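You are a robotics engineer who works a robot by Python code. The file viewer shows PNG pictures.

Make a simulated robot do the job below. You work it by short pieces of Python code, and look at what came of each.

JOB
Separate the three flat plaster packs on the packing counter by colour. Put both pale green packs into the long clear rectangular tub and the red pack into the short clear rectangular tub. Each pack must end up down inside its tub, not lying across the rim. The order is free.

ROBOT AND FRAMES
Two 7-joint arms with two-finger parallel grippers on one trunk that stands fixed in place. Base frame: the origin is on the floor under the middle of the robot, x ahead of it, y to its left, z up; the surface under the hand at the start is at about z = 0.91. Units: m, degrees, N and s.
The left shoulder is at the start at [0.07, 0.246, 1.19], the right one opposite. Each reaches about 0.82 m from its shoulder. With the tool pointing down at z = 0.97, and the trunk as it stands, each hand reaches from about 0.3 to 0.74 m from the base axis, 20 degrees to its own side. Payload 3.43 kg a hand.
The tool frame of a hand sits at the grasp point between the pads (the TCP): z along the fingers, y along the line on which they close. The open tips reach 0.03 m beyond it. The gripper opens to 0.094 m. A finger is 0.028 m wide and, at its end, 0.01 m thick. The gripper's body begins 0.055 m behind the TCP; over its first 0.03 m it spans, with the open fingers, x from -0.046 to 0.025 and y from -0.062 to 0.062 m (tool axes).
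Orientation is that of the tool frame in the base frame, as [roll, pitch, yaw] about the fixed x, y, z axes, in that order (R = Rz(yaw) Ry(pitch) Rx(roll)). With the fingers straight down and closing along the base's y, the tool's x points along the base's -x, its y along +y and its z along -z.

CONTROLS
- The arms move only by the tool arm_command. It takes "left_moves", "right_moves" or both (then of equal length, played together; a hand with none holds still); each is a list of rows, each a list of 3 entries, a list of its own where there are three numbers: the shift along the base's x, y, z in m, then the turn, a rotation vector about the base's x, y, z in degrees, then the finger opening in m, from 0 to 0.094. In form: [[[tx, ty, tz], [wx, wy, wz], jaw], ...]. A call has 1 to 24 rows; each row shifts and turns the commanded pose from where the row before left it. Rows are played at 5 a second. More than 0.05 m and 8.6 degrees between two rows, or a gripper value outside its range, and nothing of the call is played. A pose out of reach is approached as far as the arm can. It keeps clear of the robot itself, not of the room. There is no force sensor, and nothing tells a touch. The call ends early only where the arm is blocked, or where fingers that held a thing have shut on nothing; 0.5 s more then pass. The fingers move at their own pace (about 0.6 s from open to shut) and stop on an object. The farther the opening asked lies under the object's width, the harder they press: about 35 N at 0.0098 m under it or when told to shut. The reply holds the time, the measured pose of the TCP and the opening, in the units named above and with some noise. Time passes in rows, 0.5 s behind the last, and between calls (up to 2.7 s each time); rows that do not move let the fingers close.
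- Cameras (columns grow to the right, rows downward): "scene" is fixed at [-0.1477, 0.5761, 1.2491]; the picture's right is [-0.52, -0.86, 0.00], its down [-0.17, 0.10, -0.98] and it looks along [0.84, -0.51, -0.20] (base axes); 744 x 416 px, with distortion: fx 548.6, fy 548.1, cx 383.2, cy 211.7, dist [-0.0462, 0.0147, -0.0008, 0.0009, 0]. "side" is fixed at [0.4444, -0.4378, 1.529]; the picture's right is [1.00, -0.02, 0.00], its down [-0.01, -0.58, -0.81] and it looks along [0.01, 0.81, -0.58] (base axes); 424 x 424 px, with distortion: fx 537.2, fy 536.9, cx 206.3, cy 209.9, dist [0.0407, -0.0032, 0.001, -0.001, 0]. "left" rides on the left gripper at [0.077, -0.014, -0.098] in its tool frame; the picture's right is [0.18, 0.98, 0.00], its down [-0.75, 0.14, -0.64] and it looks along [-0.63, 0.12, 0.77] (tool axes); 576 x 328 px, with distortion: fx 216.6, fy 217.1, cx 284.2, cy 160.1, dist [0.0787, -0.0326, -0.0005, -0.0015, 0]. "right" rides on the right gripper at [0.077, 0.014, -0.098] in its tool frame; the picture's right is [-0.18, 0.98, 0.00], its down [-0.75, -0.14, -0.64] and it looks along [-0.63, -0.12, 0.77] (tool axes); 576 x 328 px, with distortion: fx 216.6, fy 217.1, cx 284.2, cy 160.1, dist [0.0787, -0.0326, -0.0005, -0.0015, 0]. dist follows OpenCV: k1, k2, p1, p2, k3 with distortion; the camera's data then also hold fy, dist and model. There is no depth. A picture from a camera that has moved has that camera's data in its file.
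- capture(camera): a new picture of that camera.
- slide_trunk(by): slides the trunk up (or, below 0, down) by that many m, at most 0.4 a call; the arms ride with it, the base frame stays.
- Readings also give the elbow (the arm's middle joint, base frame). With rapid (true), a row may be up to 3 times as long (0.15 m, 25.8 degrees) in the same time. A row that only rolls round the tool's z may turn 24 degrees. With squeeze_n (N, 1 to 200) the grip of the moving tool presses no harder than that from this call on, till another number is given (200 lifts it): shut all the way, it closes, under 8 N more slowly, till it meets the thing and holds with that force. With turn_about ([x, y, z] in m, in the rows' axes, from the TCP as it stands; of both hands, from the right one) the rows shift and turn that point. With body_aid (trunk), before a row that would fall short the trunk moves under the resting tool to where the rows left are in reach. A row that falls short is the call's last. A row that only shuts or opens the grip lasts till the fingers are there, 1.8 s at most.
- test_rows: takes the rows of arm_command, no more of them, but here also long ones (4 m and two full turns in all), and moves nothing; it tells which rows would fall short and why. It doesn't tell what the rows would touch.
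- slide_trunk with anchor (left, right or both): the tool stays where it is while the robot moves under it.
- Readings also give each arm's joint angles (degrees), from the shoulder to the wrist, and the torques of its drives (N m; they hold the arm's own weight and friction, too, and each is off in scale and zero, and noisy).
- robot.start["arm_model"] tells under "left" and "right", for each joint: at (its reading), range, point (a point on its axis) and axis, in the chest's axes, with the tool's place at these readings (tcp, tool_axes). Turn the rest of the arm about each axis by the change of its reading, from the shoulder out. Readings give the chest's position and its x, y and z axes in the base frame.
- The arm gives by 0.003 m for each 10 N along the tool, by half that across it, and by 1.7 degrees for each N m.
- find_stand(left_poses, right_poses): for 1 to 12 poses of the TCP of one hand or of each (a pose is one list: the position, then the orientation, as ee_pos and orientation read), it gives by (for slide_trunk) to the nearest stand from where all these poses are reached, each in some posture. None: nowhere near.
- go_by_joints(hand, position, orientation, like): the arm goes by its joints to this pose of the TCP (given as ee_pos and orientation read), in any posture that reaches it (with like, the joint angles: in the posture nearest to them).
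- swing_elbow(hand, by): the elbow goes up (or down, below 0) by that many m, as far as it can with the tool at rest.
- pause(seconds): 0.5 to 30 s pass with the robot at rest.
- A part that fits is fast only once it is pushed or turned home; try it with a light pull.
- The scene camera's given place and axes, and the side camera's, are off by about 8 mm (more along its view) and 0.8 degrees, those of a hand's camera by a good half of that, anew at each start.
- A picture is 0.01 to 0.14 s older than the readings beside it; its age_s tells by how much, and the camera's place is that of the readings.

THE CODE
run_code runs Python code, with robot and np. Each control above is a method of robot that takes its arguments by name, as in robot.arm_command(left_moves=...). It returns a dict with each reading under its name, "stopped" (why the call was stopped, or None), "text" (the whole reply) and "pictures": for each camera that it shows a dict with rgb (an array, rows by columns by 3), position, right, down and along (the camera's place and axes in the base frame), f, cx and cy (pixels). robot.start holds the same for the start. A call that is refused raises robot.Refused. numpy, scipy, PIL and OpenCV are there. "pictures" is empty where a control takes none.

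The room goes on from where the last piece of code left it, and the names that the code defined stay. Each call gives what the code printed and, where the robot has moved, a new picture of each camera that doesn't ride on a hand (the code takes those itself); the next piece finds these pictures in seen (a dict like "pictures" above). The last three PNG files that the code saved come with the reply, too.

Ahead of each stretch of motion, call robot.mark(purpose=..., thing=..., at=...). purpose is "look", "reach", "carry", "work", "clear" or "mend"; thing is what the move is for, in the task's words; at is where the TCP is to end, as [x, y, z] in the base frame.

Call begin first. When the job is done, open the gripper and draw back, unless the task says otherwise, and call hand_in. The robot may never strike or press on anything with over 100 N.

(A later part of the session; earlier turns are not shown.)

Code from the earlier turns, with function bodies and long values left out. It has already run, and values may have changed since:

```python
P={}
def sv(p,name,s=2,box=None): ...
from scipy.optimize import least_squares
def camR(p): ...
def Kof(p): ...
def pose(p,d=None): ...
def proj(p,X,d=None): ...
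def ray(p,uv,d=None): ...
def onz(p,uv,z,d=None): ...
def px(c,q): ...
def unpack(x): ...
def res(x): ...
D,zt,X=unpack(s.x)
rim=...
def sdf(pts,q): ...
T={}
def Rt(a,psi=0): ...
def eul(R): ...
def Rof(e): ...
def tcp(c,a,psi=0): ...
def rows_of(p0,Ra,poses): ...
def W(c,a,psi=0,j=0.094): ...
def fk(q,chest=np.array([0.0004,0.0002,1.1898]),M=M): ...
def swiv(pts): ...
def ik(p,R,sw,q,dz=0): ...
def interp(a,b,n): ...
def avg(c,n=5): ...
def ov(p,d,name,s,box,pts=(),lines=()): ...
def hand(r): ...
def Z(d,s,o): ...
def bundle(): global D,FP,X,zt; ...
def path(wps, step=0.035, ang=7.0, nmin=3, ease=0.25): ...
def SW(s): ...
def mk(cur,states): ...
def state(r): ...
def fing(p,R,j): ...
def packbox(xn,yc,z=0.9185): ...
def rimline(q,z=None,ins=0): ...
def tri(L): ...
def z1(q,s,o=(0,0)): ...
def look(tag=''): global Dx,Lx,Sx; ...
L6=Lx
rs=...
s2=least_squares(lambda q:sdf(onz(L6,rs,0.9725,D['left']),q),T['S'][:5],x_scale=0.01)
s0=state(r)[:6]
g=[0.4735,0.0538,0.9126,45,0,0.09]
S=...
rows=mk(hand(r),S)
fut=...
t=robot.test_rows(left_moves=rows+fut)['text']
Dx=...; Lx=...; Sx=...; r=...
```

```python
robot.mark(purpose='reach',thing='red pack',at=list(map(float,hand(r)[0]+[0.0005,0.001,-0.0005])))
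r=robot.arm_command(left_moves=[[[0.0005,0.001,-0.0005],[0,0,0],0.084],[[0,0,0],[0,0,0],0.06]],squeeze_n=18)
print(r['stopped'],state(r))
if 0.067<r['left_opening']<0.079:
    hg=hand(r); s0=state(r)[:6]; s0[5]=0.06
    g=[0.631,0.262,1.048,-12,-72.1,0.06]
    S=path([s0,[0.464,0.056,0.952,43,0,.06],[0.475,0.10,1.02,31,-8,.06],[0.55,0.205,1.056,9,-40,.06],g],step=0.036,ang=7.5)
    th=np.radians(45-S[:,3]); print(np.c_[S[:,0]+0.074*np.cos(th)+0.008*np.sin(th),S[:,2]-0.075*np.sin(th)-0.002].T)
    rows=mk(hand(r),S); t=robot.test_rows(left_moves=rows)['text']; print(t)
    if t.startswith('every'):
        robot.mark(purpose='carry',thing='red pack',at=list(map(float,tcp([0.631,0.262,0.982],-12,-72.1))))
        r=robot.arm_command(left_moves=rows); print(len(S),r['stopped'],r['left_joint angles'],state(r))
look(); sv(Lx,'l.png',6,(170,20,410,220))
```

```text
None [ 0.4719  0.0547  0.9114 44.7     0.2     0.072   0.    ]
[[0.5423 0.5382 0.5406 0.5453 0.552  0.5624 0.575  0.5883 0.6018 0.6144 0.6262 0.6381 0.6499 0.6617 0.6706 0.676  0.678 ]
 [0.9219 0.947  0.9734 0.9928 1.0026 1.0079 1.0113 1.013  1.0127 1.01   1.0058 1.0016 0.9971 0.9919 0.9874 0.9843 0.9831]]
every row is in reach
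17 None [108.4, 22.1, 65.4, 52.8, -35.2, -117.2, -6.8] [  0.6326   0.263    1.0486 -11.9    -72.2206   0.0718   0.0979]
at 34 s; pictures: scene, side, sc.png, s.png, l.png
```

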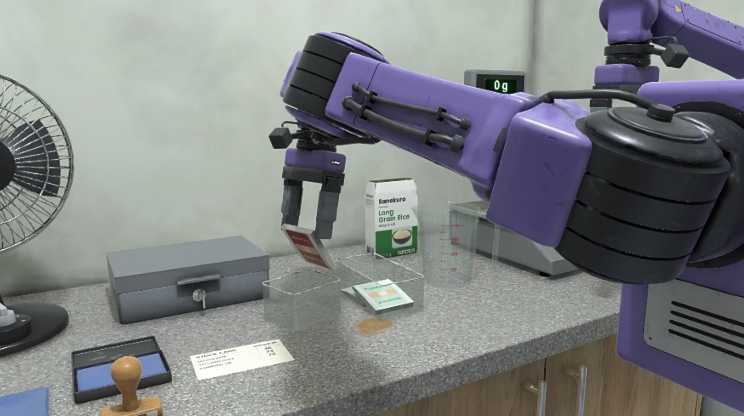

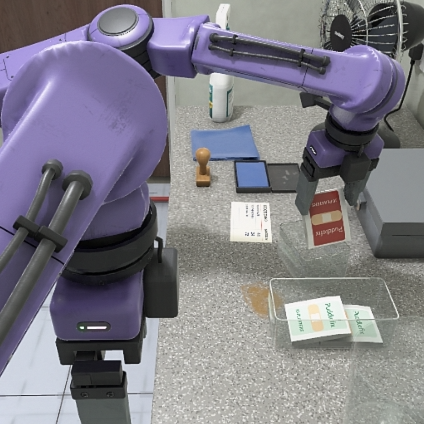

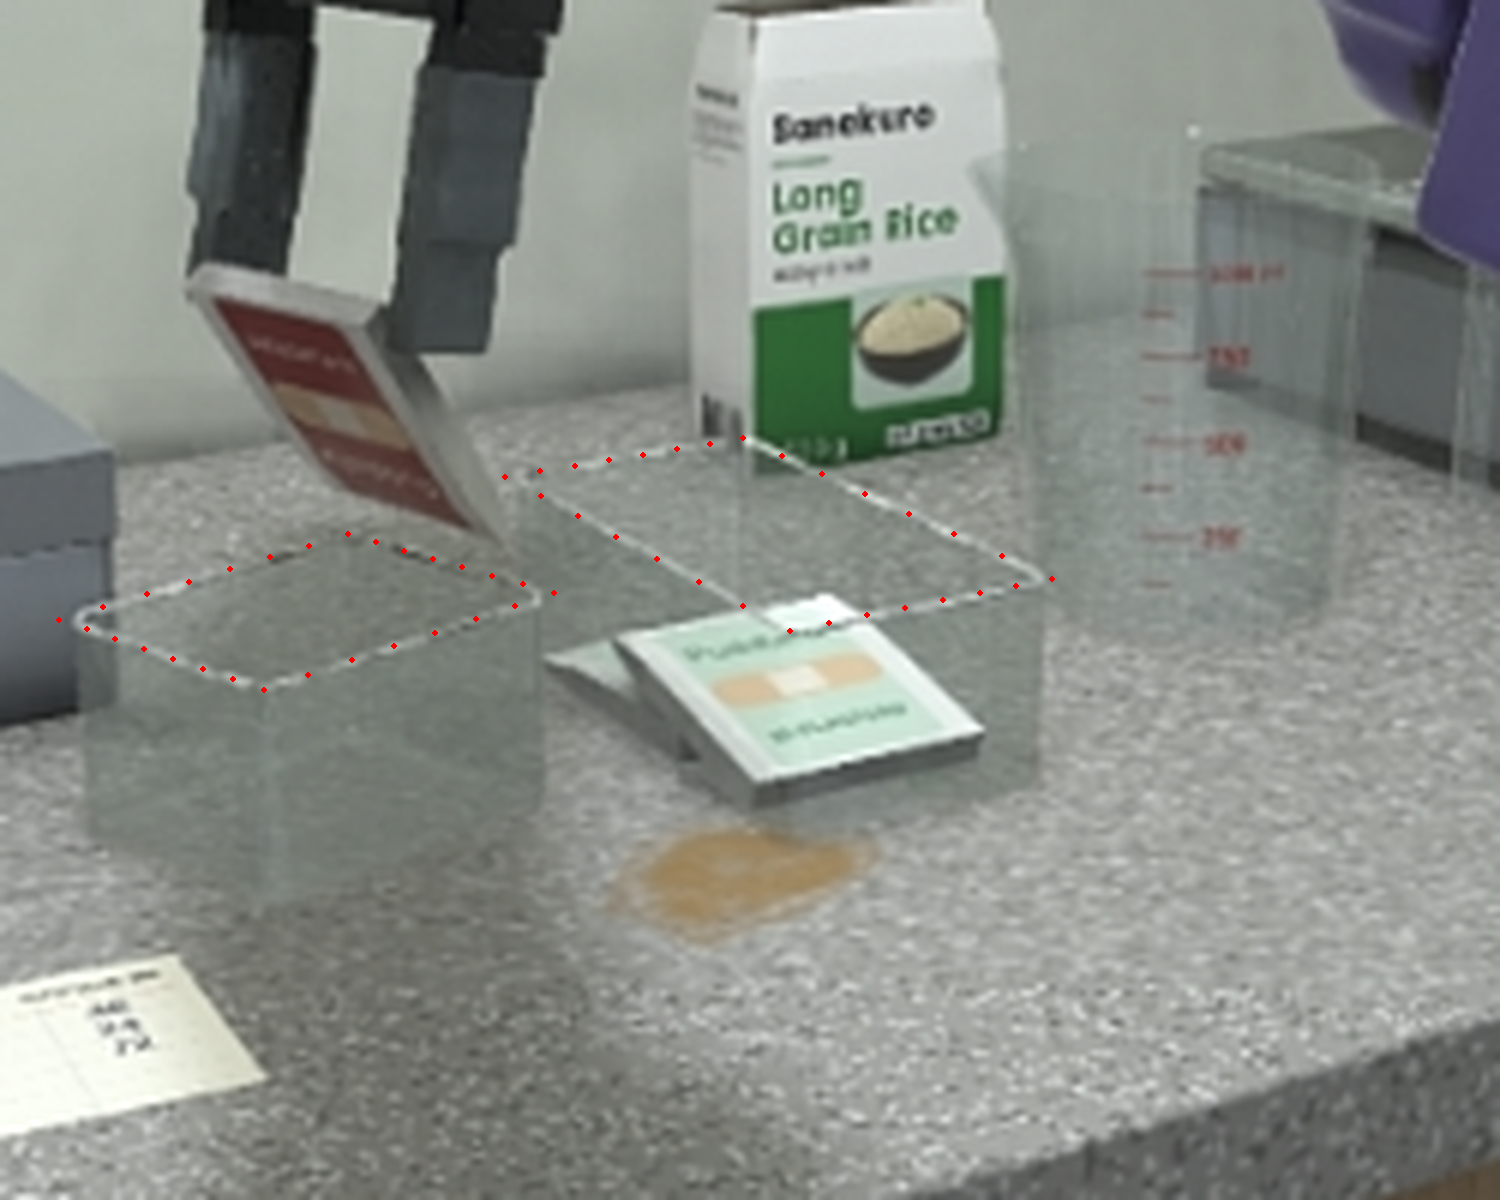

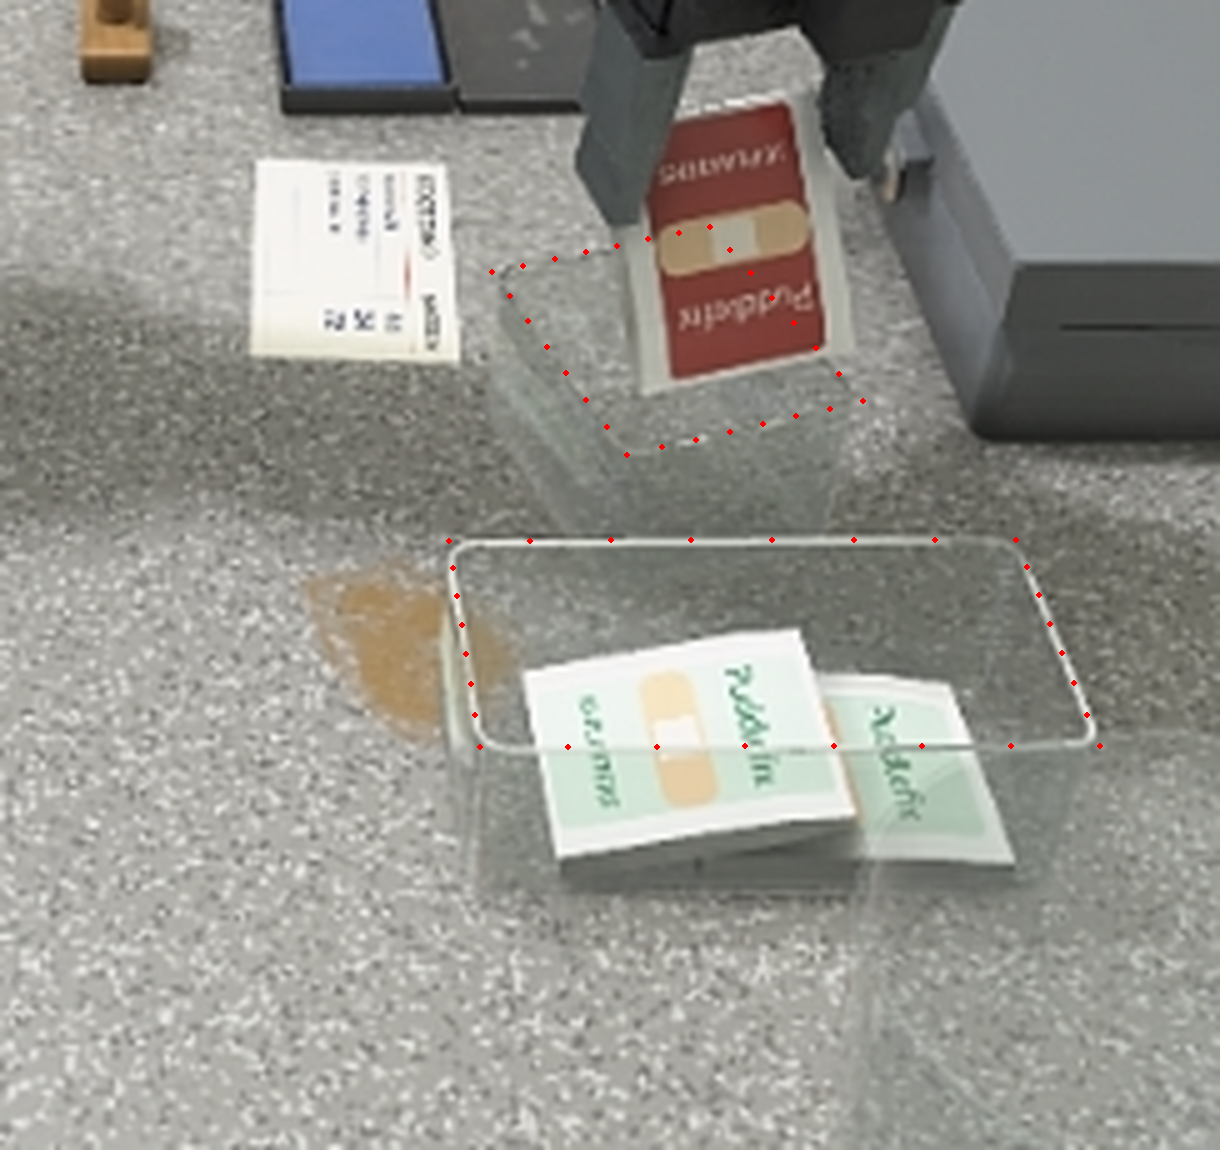

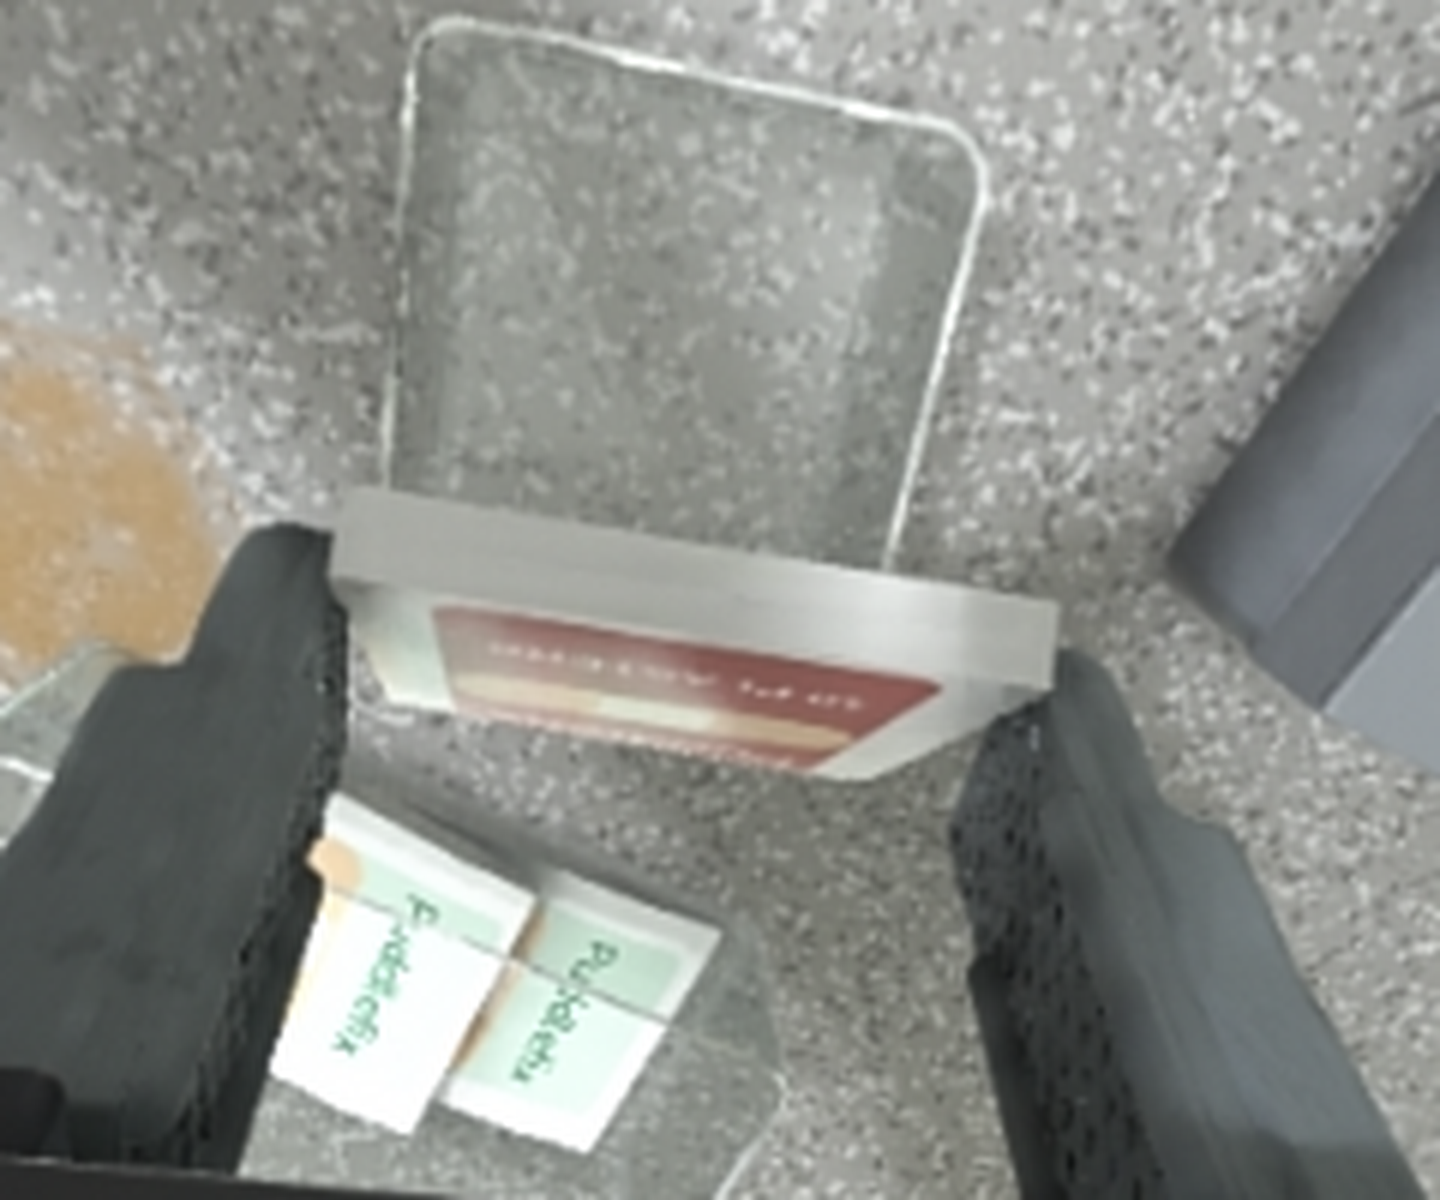

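```python
q=T['S']; U=-np.array([np.cos(q[2]),np.sin(q[2]),0]); V=np.array([-U[1],U[0],0]); C=np.r_[q[:2],0]
def tub(x): x=np.atleast_2d(x)-C; return np.c_[x@U,x@V,x[:,2]]
zl=lambda u:z1(u,6,(170,20))
print('rim (hand cam)\n',tub(onz(Lx,[zl(u) for u in((409,110),(400,290),(387,470),(978,225),(935,380),(893,545),(540,42),(700,76),(870,112))],0.9725,D['left'])))
print('corner',tub(state(r)[:3]))
print('shoulder',tub(onz(Lx,[zl((389,700)),zl((866,781))],1.004,D['left'])))
for sc,sd in(((507,550),(643,395)),((326,478),(853,347))):
    x,e=tri([(Sx,z1(sc,6,(250,180)),D['scene']),(Dx,z1(sd,5,(180,170)),D['side'])]); print('tip',tub(x),e)
print('side only',tub(onz(Dx,[z1((643,395),5,(180,170)),z1((853,347),5,(180,170))],0.988,D['side'])))
p,R=hand(r)
for y in(-.037,.037): print('model tip',tub(p+R@hg[1].T@(np.array([0.5475,hg[0][1]+y,0.9148])-hg[0])))
print('side rim',tub(onz(P['side'],[px('side',u) for u in rim['S']['side']],0.9725,D['side'])))
```

```text
rim (hand cam)
 [[-0.0413 -0.0444  0.9725]
 [-0.0185 -0.0443  0.9725]
 [ 0.0077 -0.0448  0.9725]
 [-0.0414  0.038   0.9725]
 [-0.0198  0.0375  0.9725]
 [ 0.0062  0.0375  0.9725]
 [-0.0523 -0.0275  0.9725]
 [-0.0524 -0.0054  0.9725]
 [-0.0524  0.0189  0.9725]]
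corner [[-0.003   0.0016  1.0486]]
shoulder [[ 0.0328 -0.0383  1.004 ]
 [ 0.0349  0.0347  1.004 ]]
tip [[ 0.0406 -0.0334  0.9858]] [0.9, 0.9]
tip [[0.0426 0.0404 0.9901]] [1.0, 1.0]
side only [[ 0.042  -0.0339  0.988 ]
 [ 0.0416  0.0409  0.988 ]]
model tip [[ 0.0413 -0.0357  0.9874]]
model tip [[0.0416 0.0383 0.9873]]
side rim [[-0.0493 -0.0235  0.9725]
 [-0.0498  0.0021  0.9725]
 [-0.0504  0.0282  0.9725]
 [-0.0279  0.0417  0.9725]
 [ 0.0015  0.0411  0.9725]
 [ 0.0341  0.0408  0.9725]
 [ 0.0505  0.0221  0.9725]
 [ 0.0511 -0.0021  0.9725]
 [ 0.0509 -0.0255  0.9725]
 [ 0.0321 -0.0421  0.9725]
 [ 0.0006 -0.0414  0.9725]
 [-0.0285 -0.0412  0.9725]]
at 34 s; pictures: none, as the robot has not moved
```

```python
s0=state(r)[:6]; s0[5]=0.06
c=s0[:3]-0.0028*V
g=[c[0],c[1],0.9822,-12,-72.2,0.06]
S=path([s0,[c[0],c[1],1.039,-12,-72.2,.06],g],step=0.013)
robot.mark(purpose='carry',thing='red pack',at=list(map(float,SW(g)[0])))
r=robot.arm_command(left_moves=mk(hand(r),S)); print(len(S),r['stopped'],r['left_joint angles'],state(r),tub(state(r)[:3])); look()
```

```text
8 None [102.6, 23.6, 65.1, 56.0, -42.7, -108.4, -8.7] [  0.6301   0.2617   0.9817 -11.9    -72.2206   0.0718   0.0979] [[-0.0025 -0.0012  0.9817]]
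at 36 s; pictures: scene, side, l.png, sc.png, s.png
```

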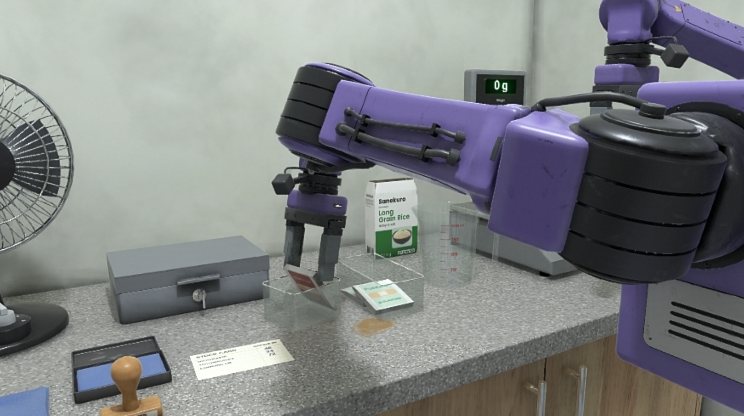

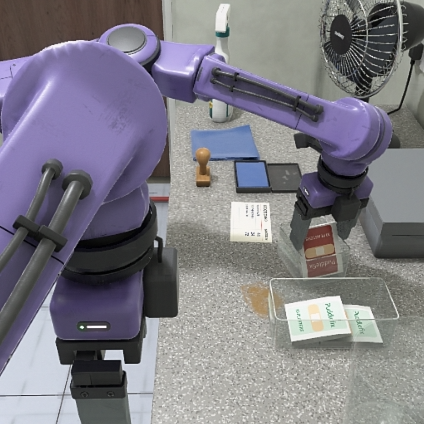

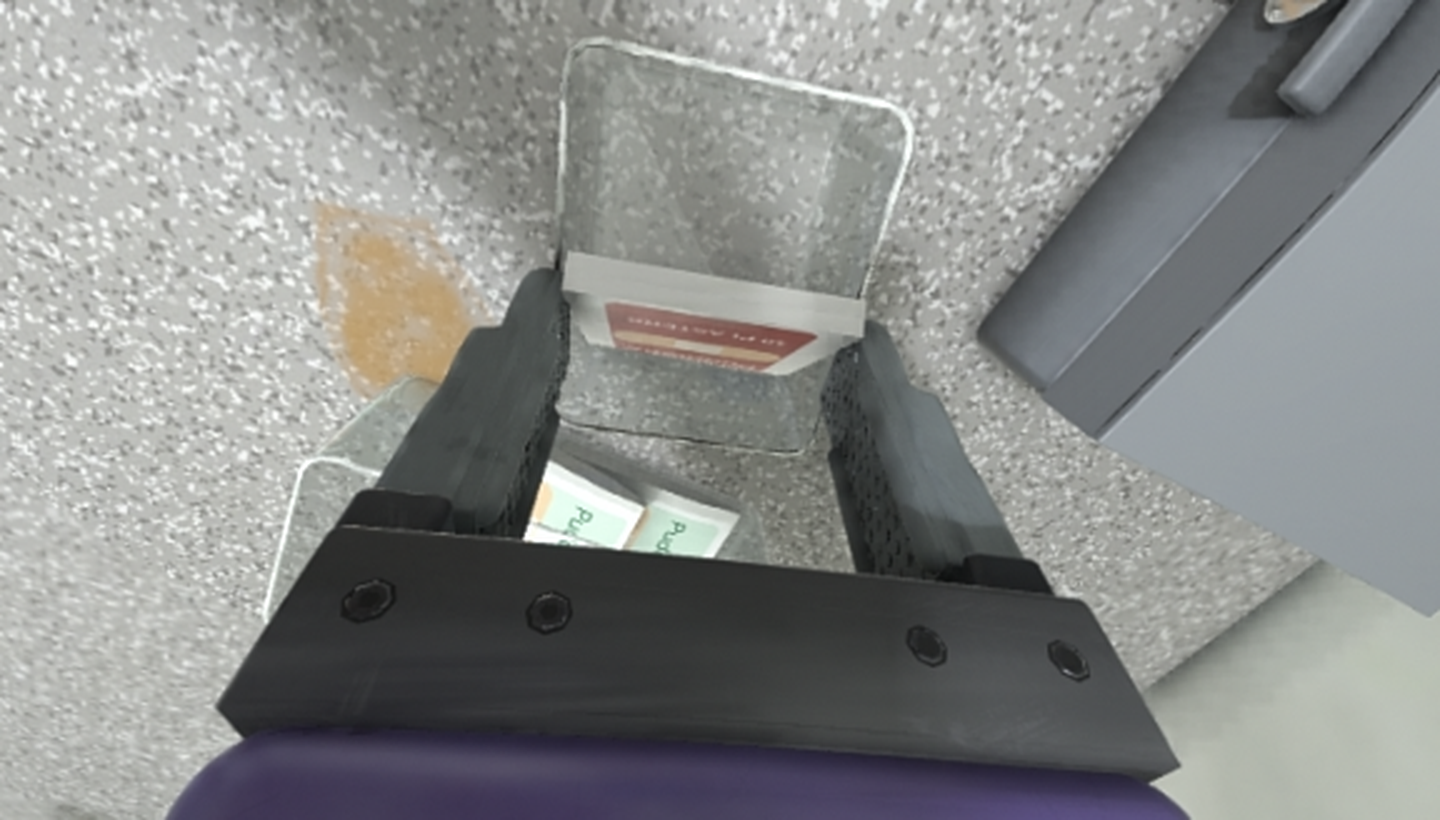

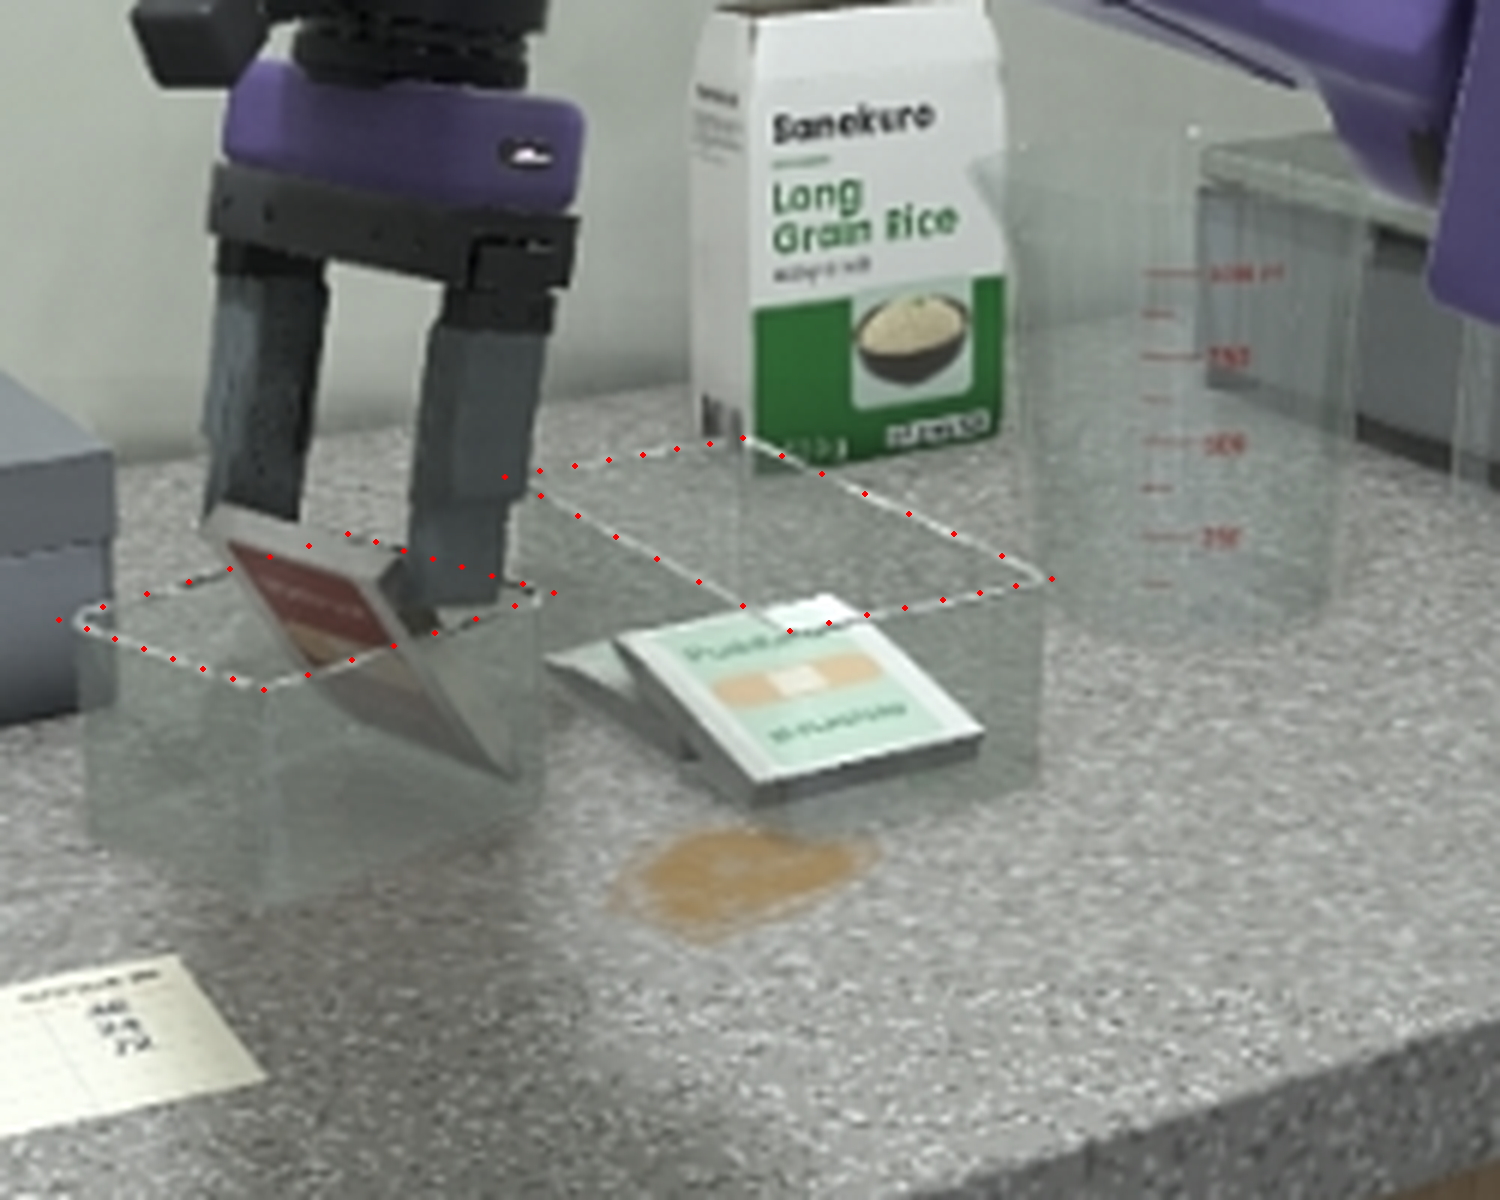

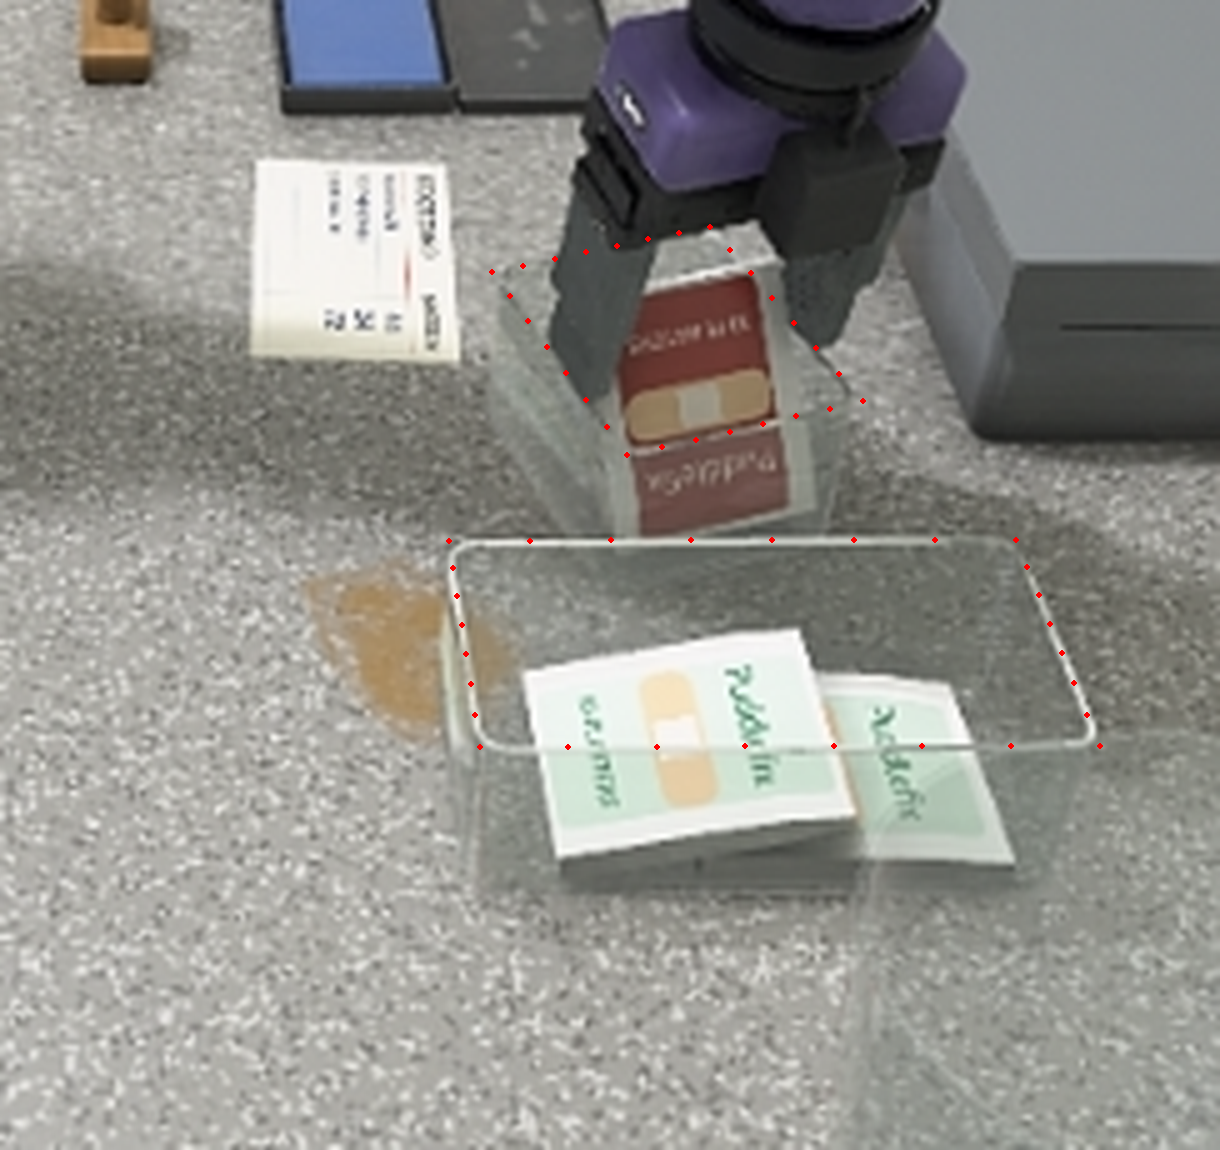

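```python
s0=state(r)[:6]; s0[5]=0.09
g=[0.55,0.30,1.10,0,-65,0.094]
S=path([s0,[0.625,0.264,1.02,-10,-72,0.094],g],step=0.03)
rows=[[[0,0,0],[0,0,0],0.09]]+mk(hand(r),S)
t=robot.test_rows(left_moves=rows)['text']; print(t)
if t.startswith('every'):
    robot.mark(purpose='clear',thing='red pack',at=list(map(float,SW(g)[0])))
    r=robot.arm_command(left_moves=rows); print(r['stopped'],state(r)); look()
```

```text
every row is in reach
None [  0.5486   0.2991   1.1007  -0.4    -64.8986   0.0941  -0.2   ]
at 39 s; pictures: scene, side, l.png, sc.png, s.png
```

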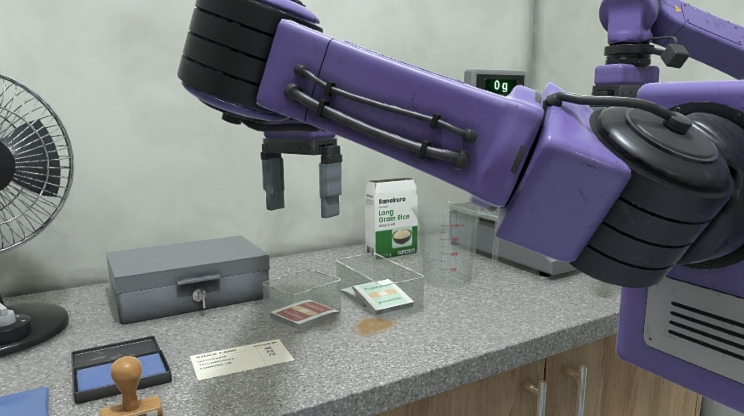

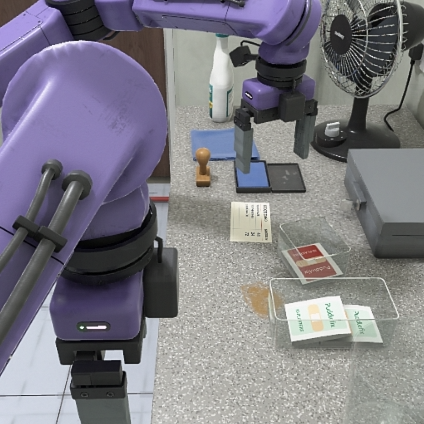

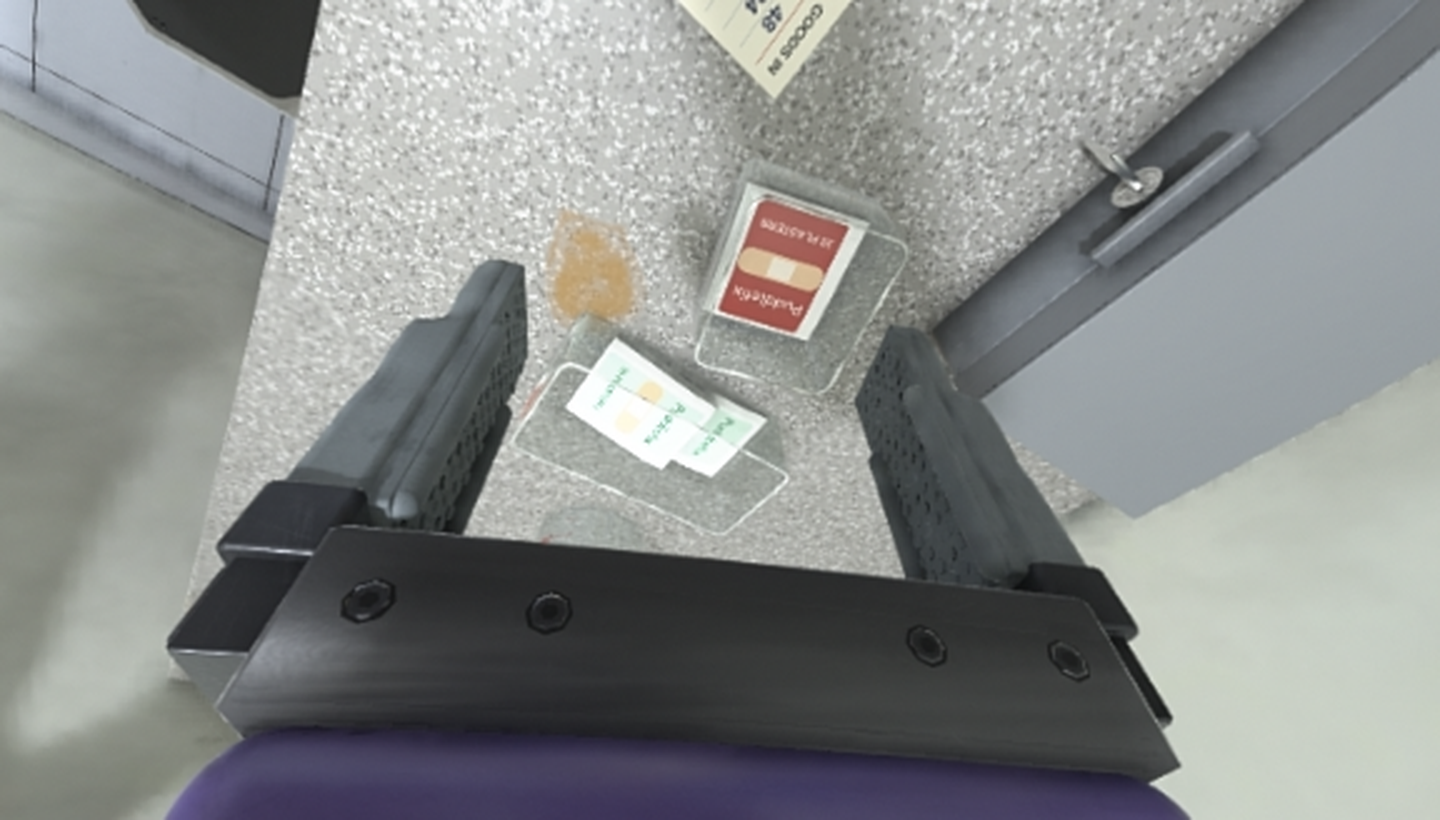

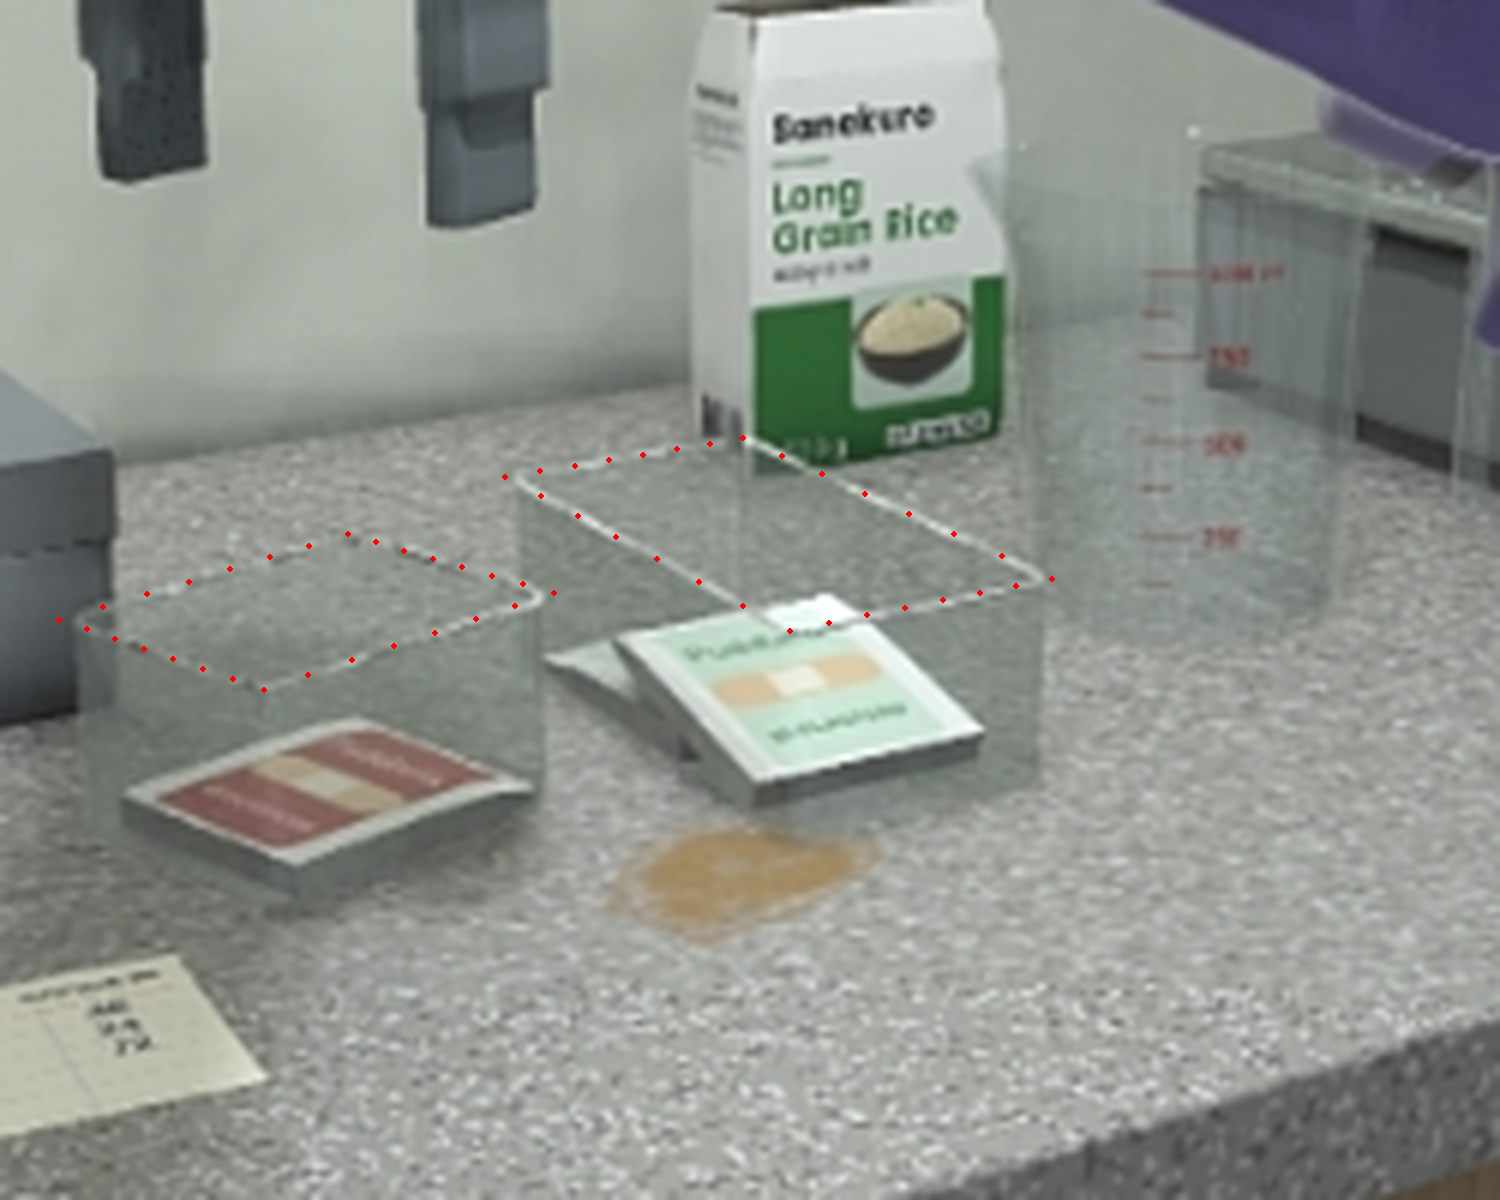

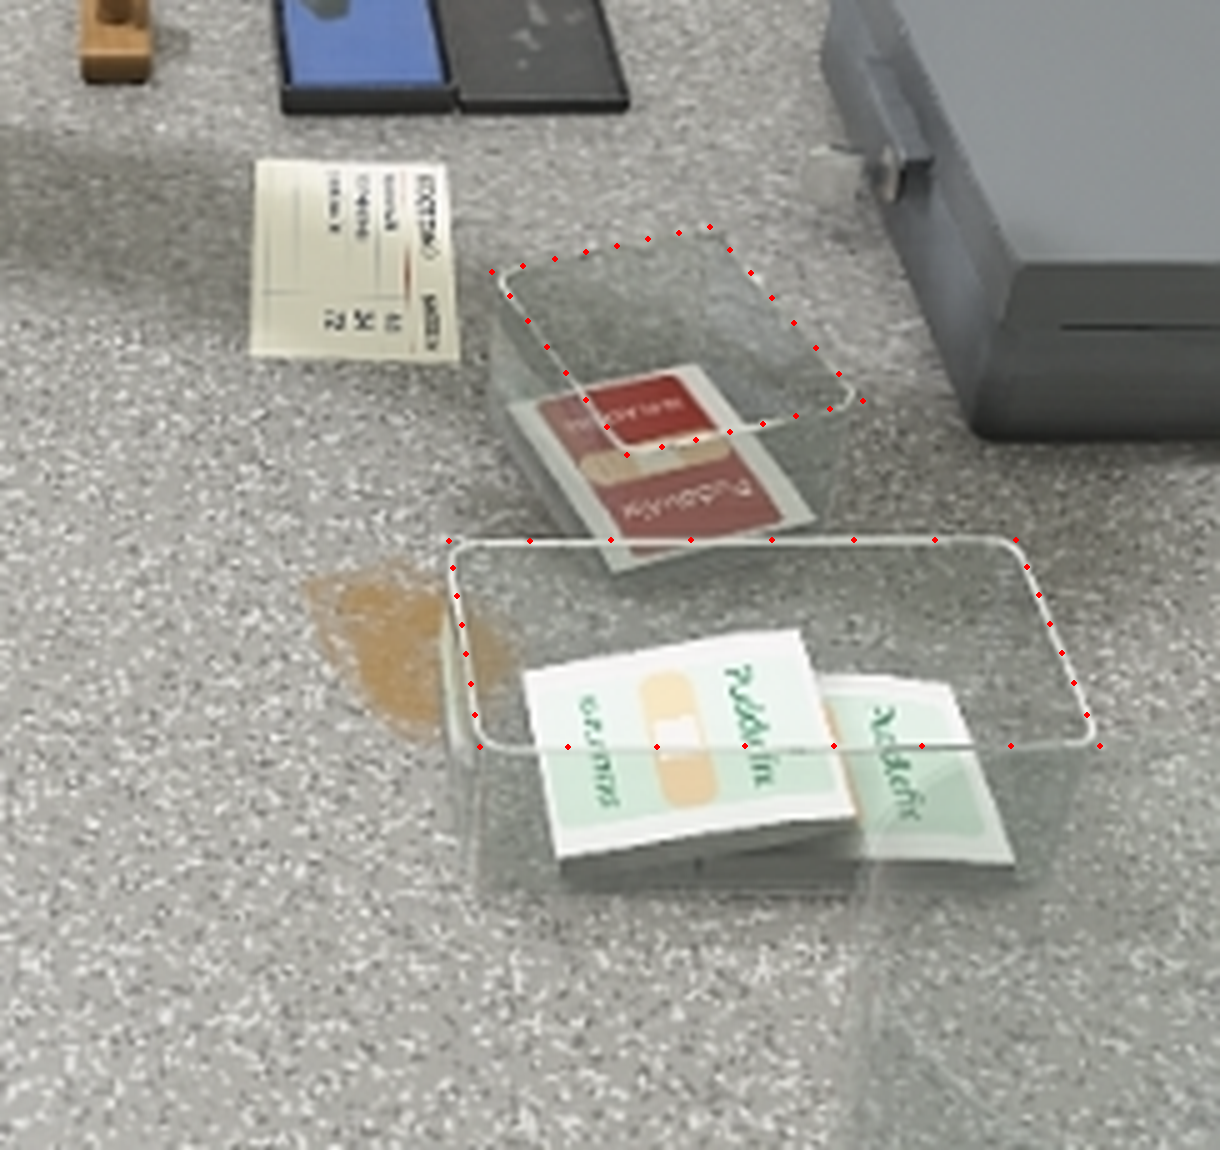

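Request:
hand_in()

```text
Handed in.
```

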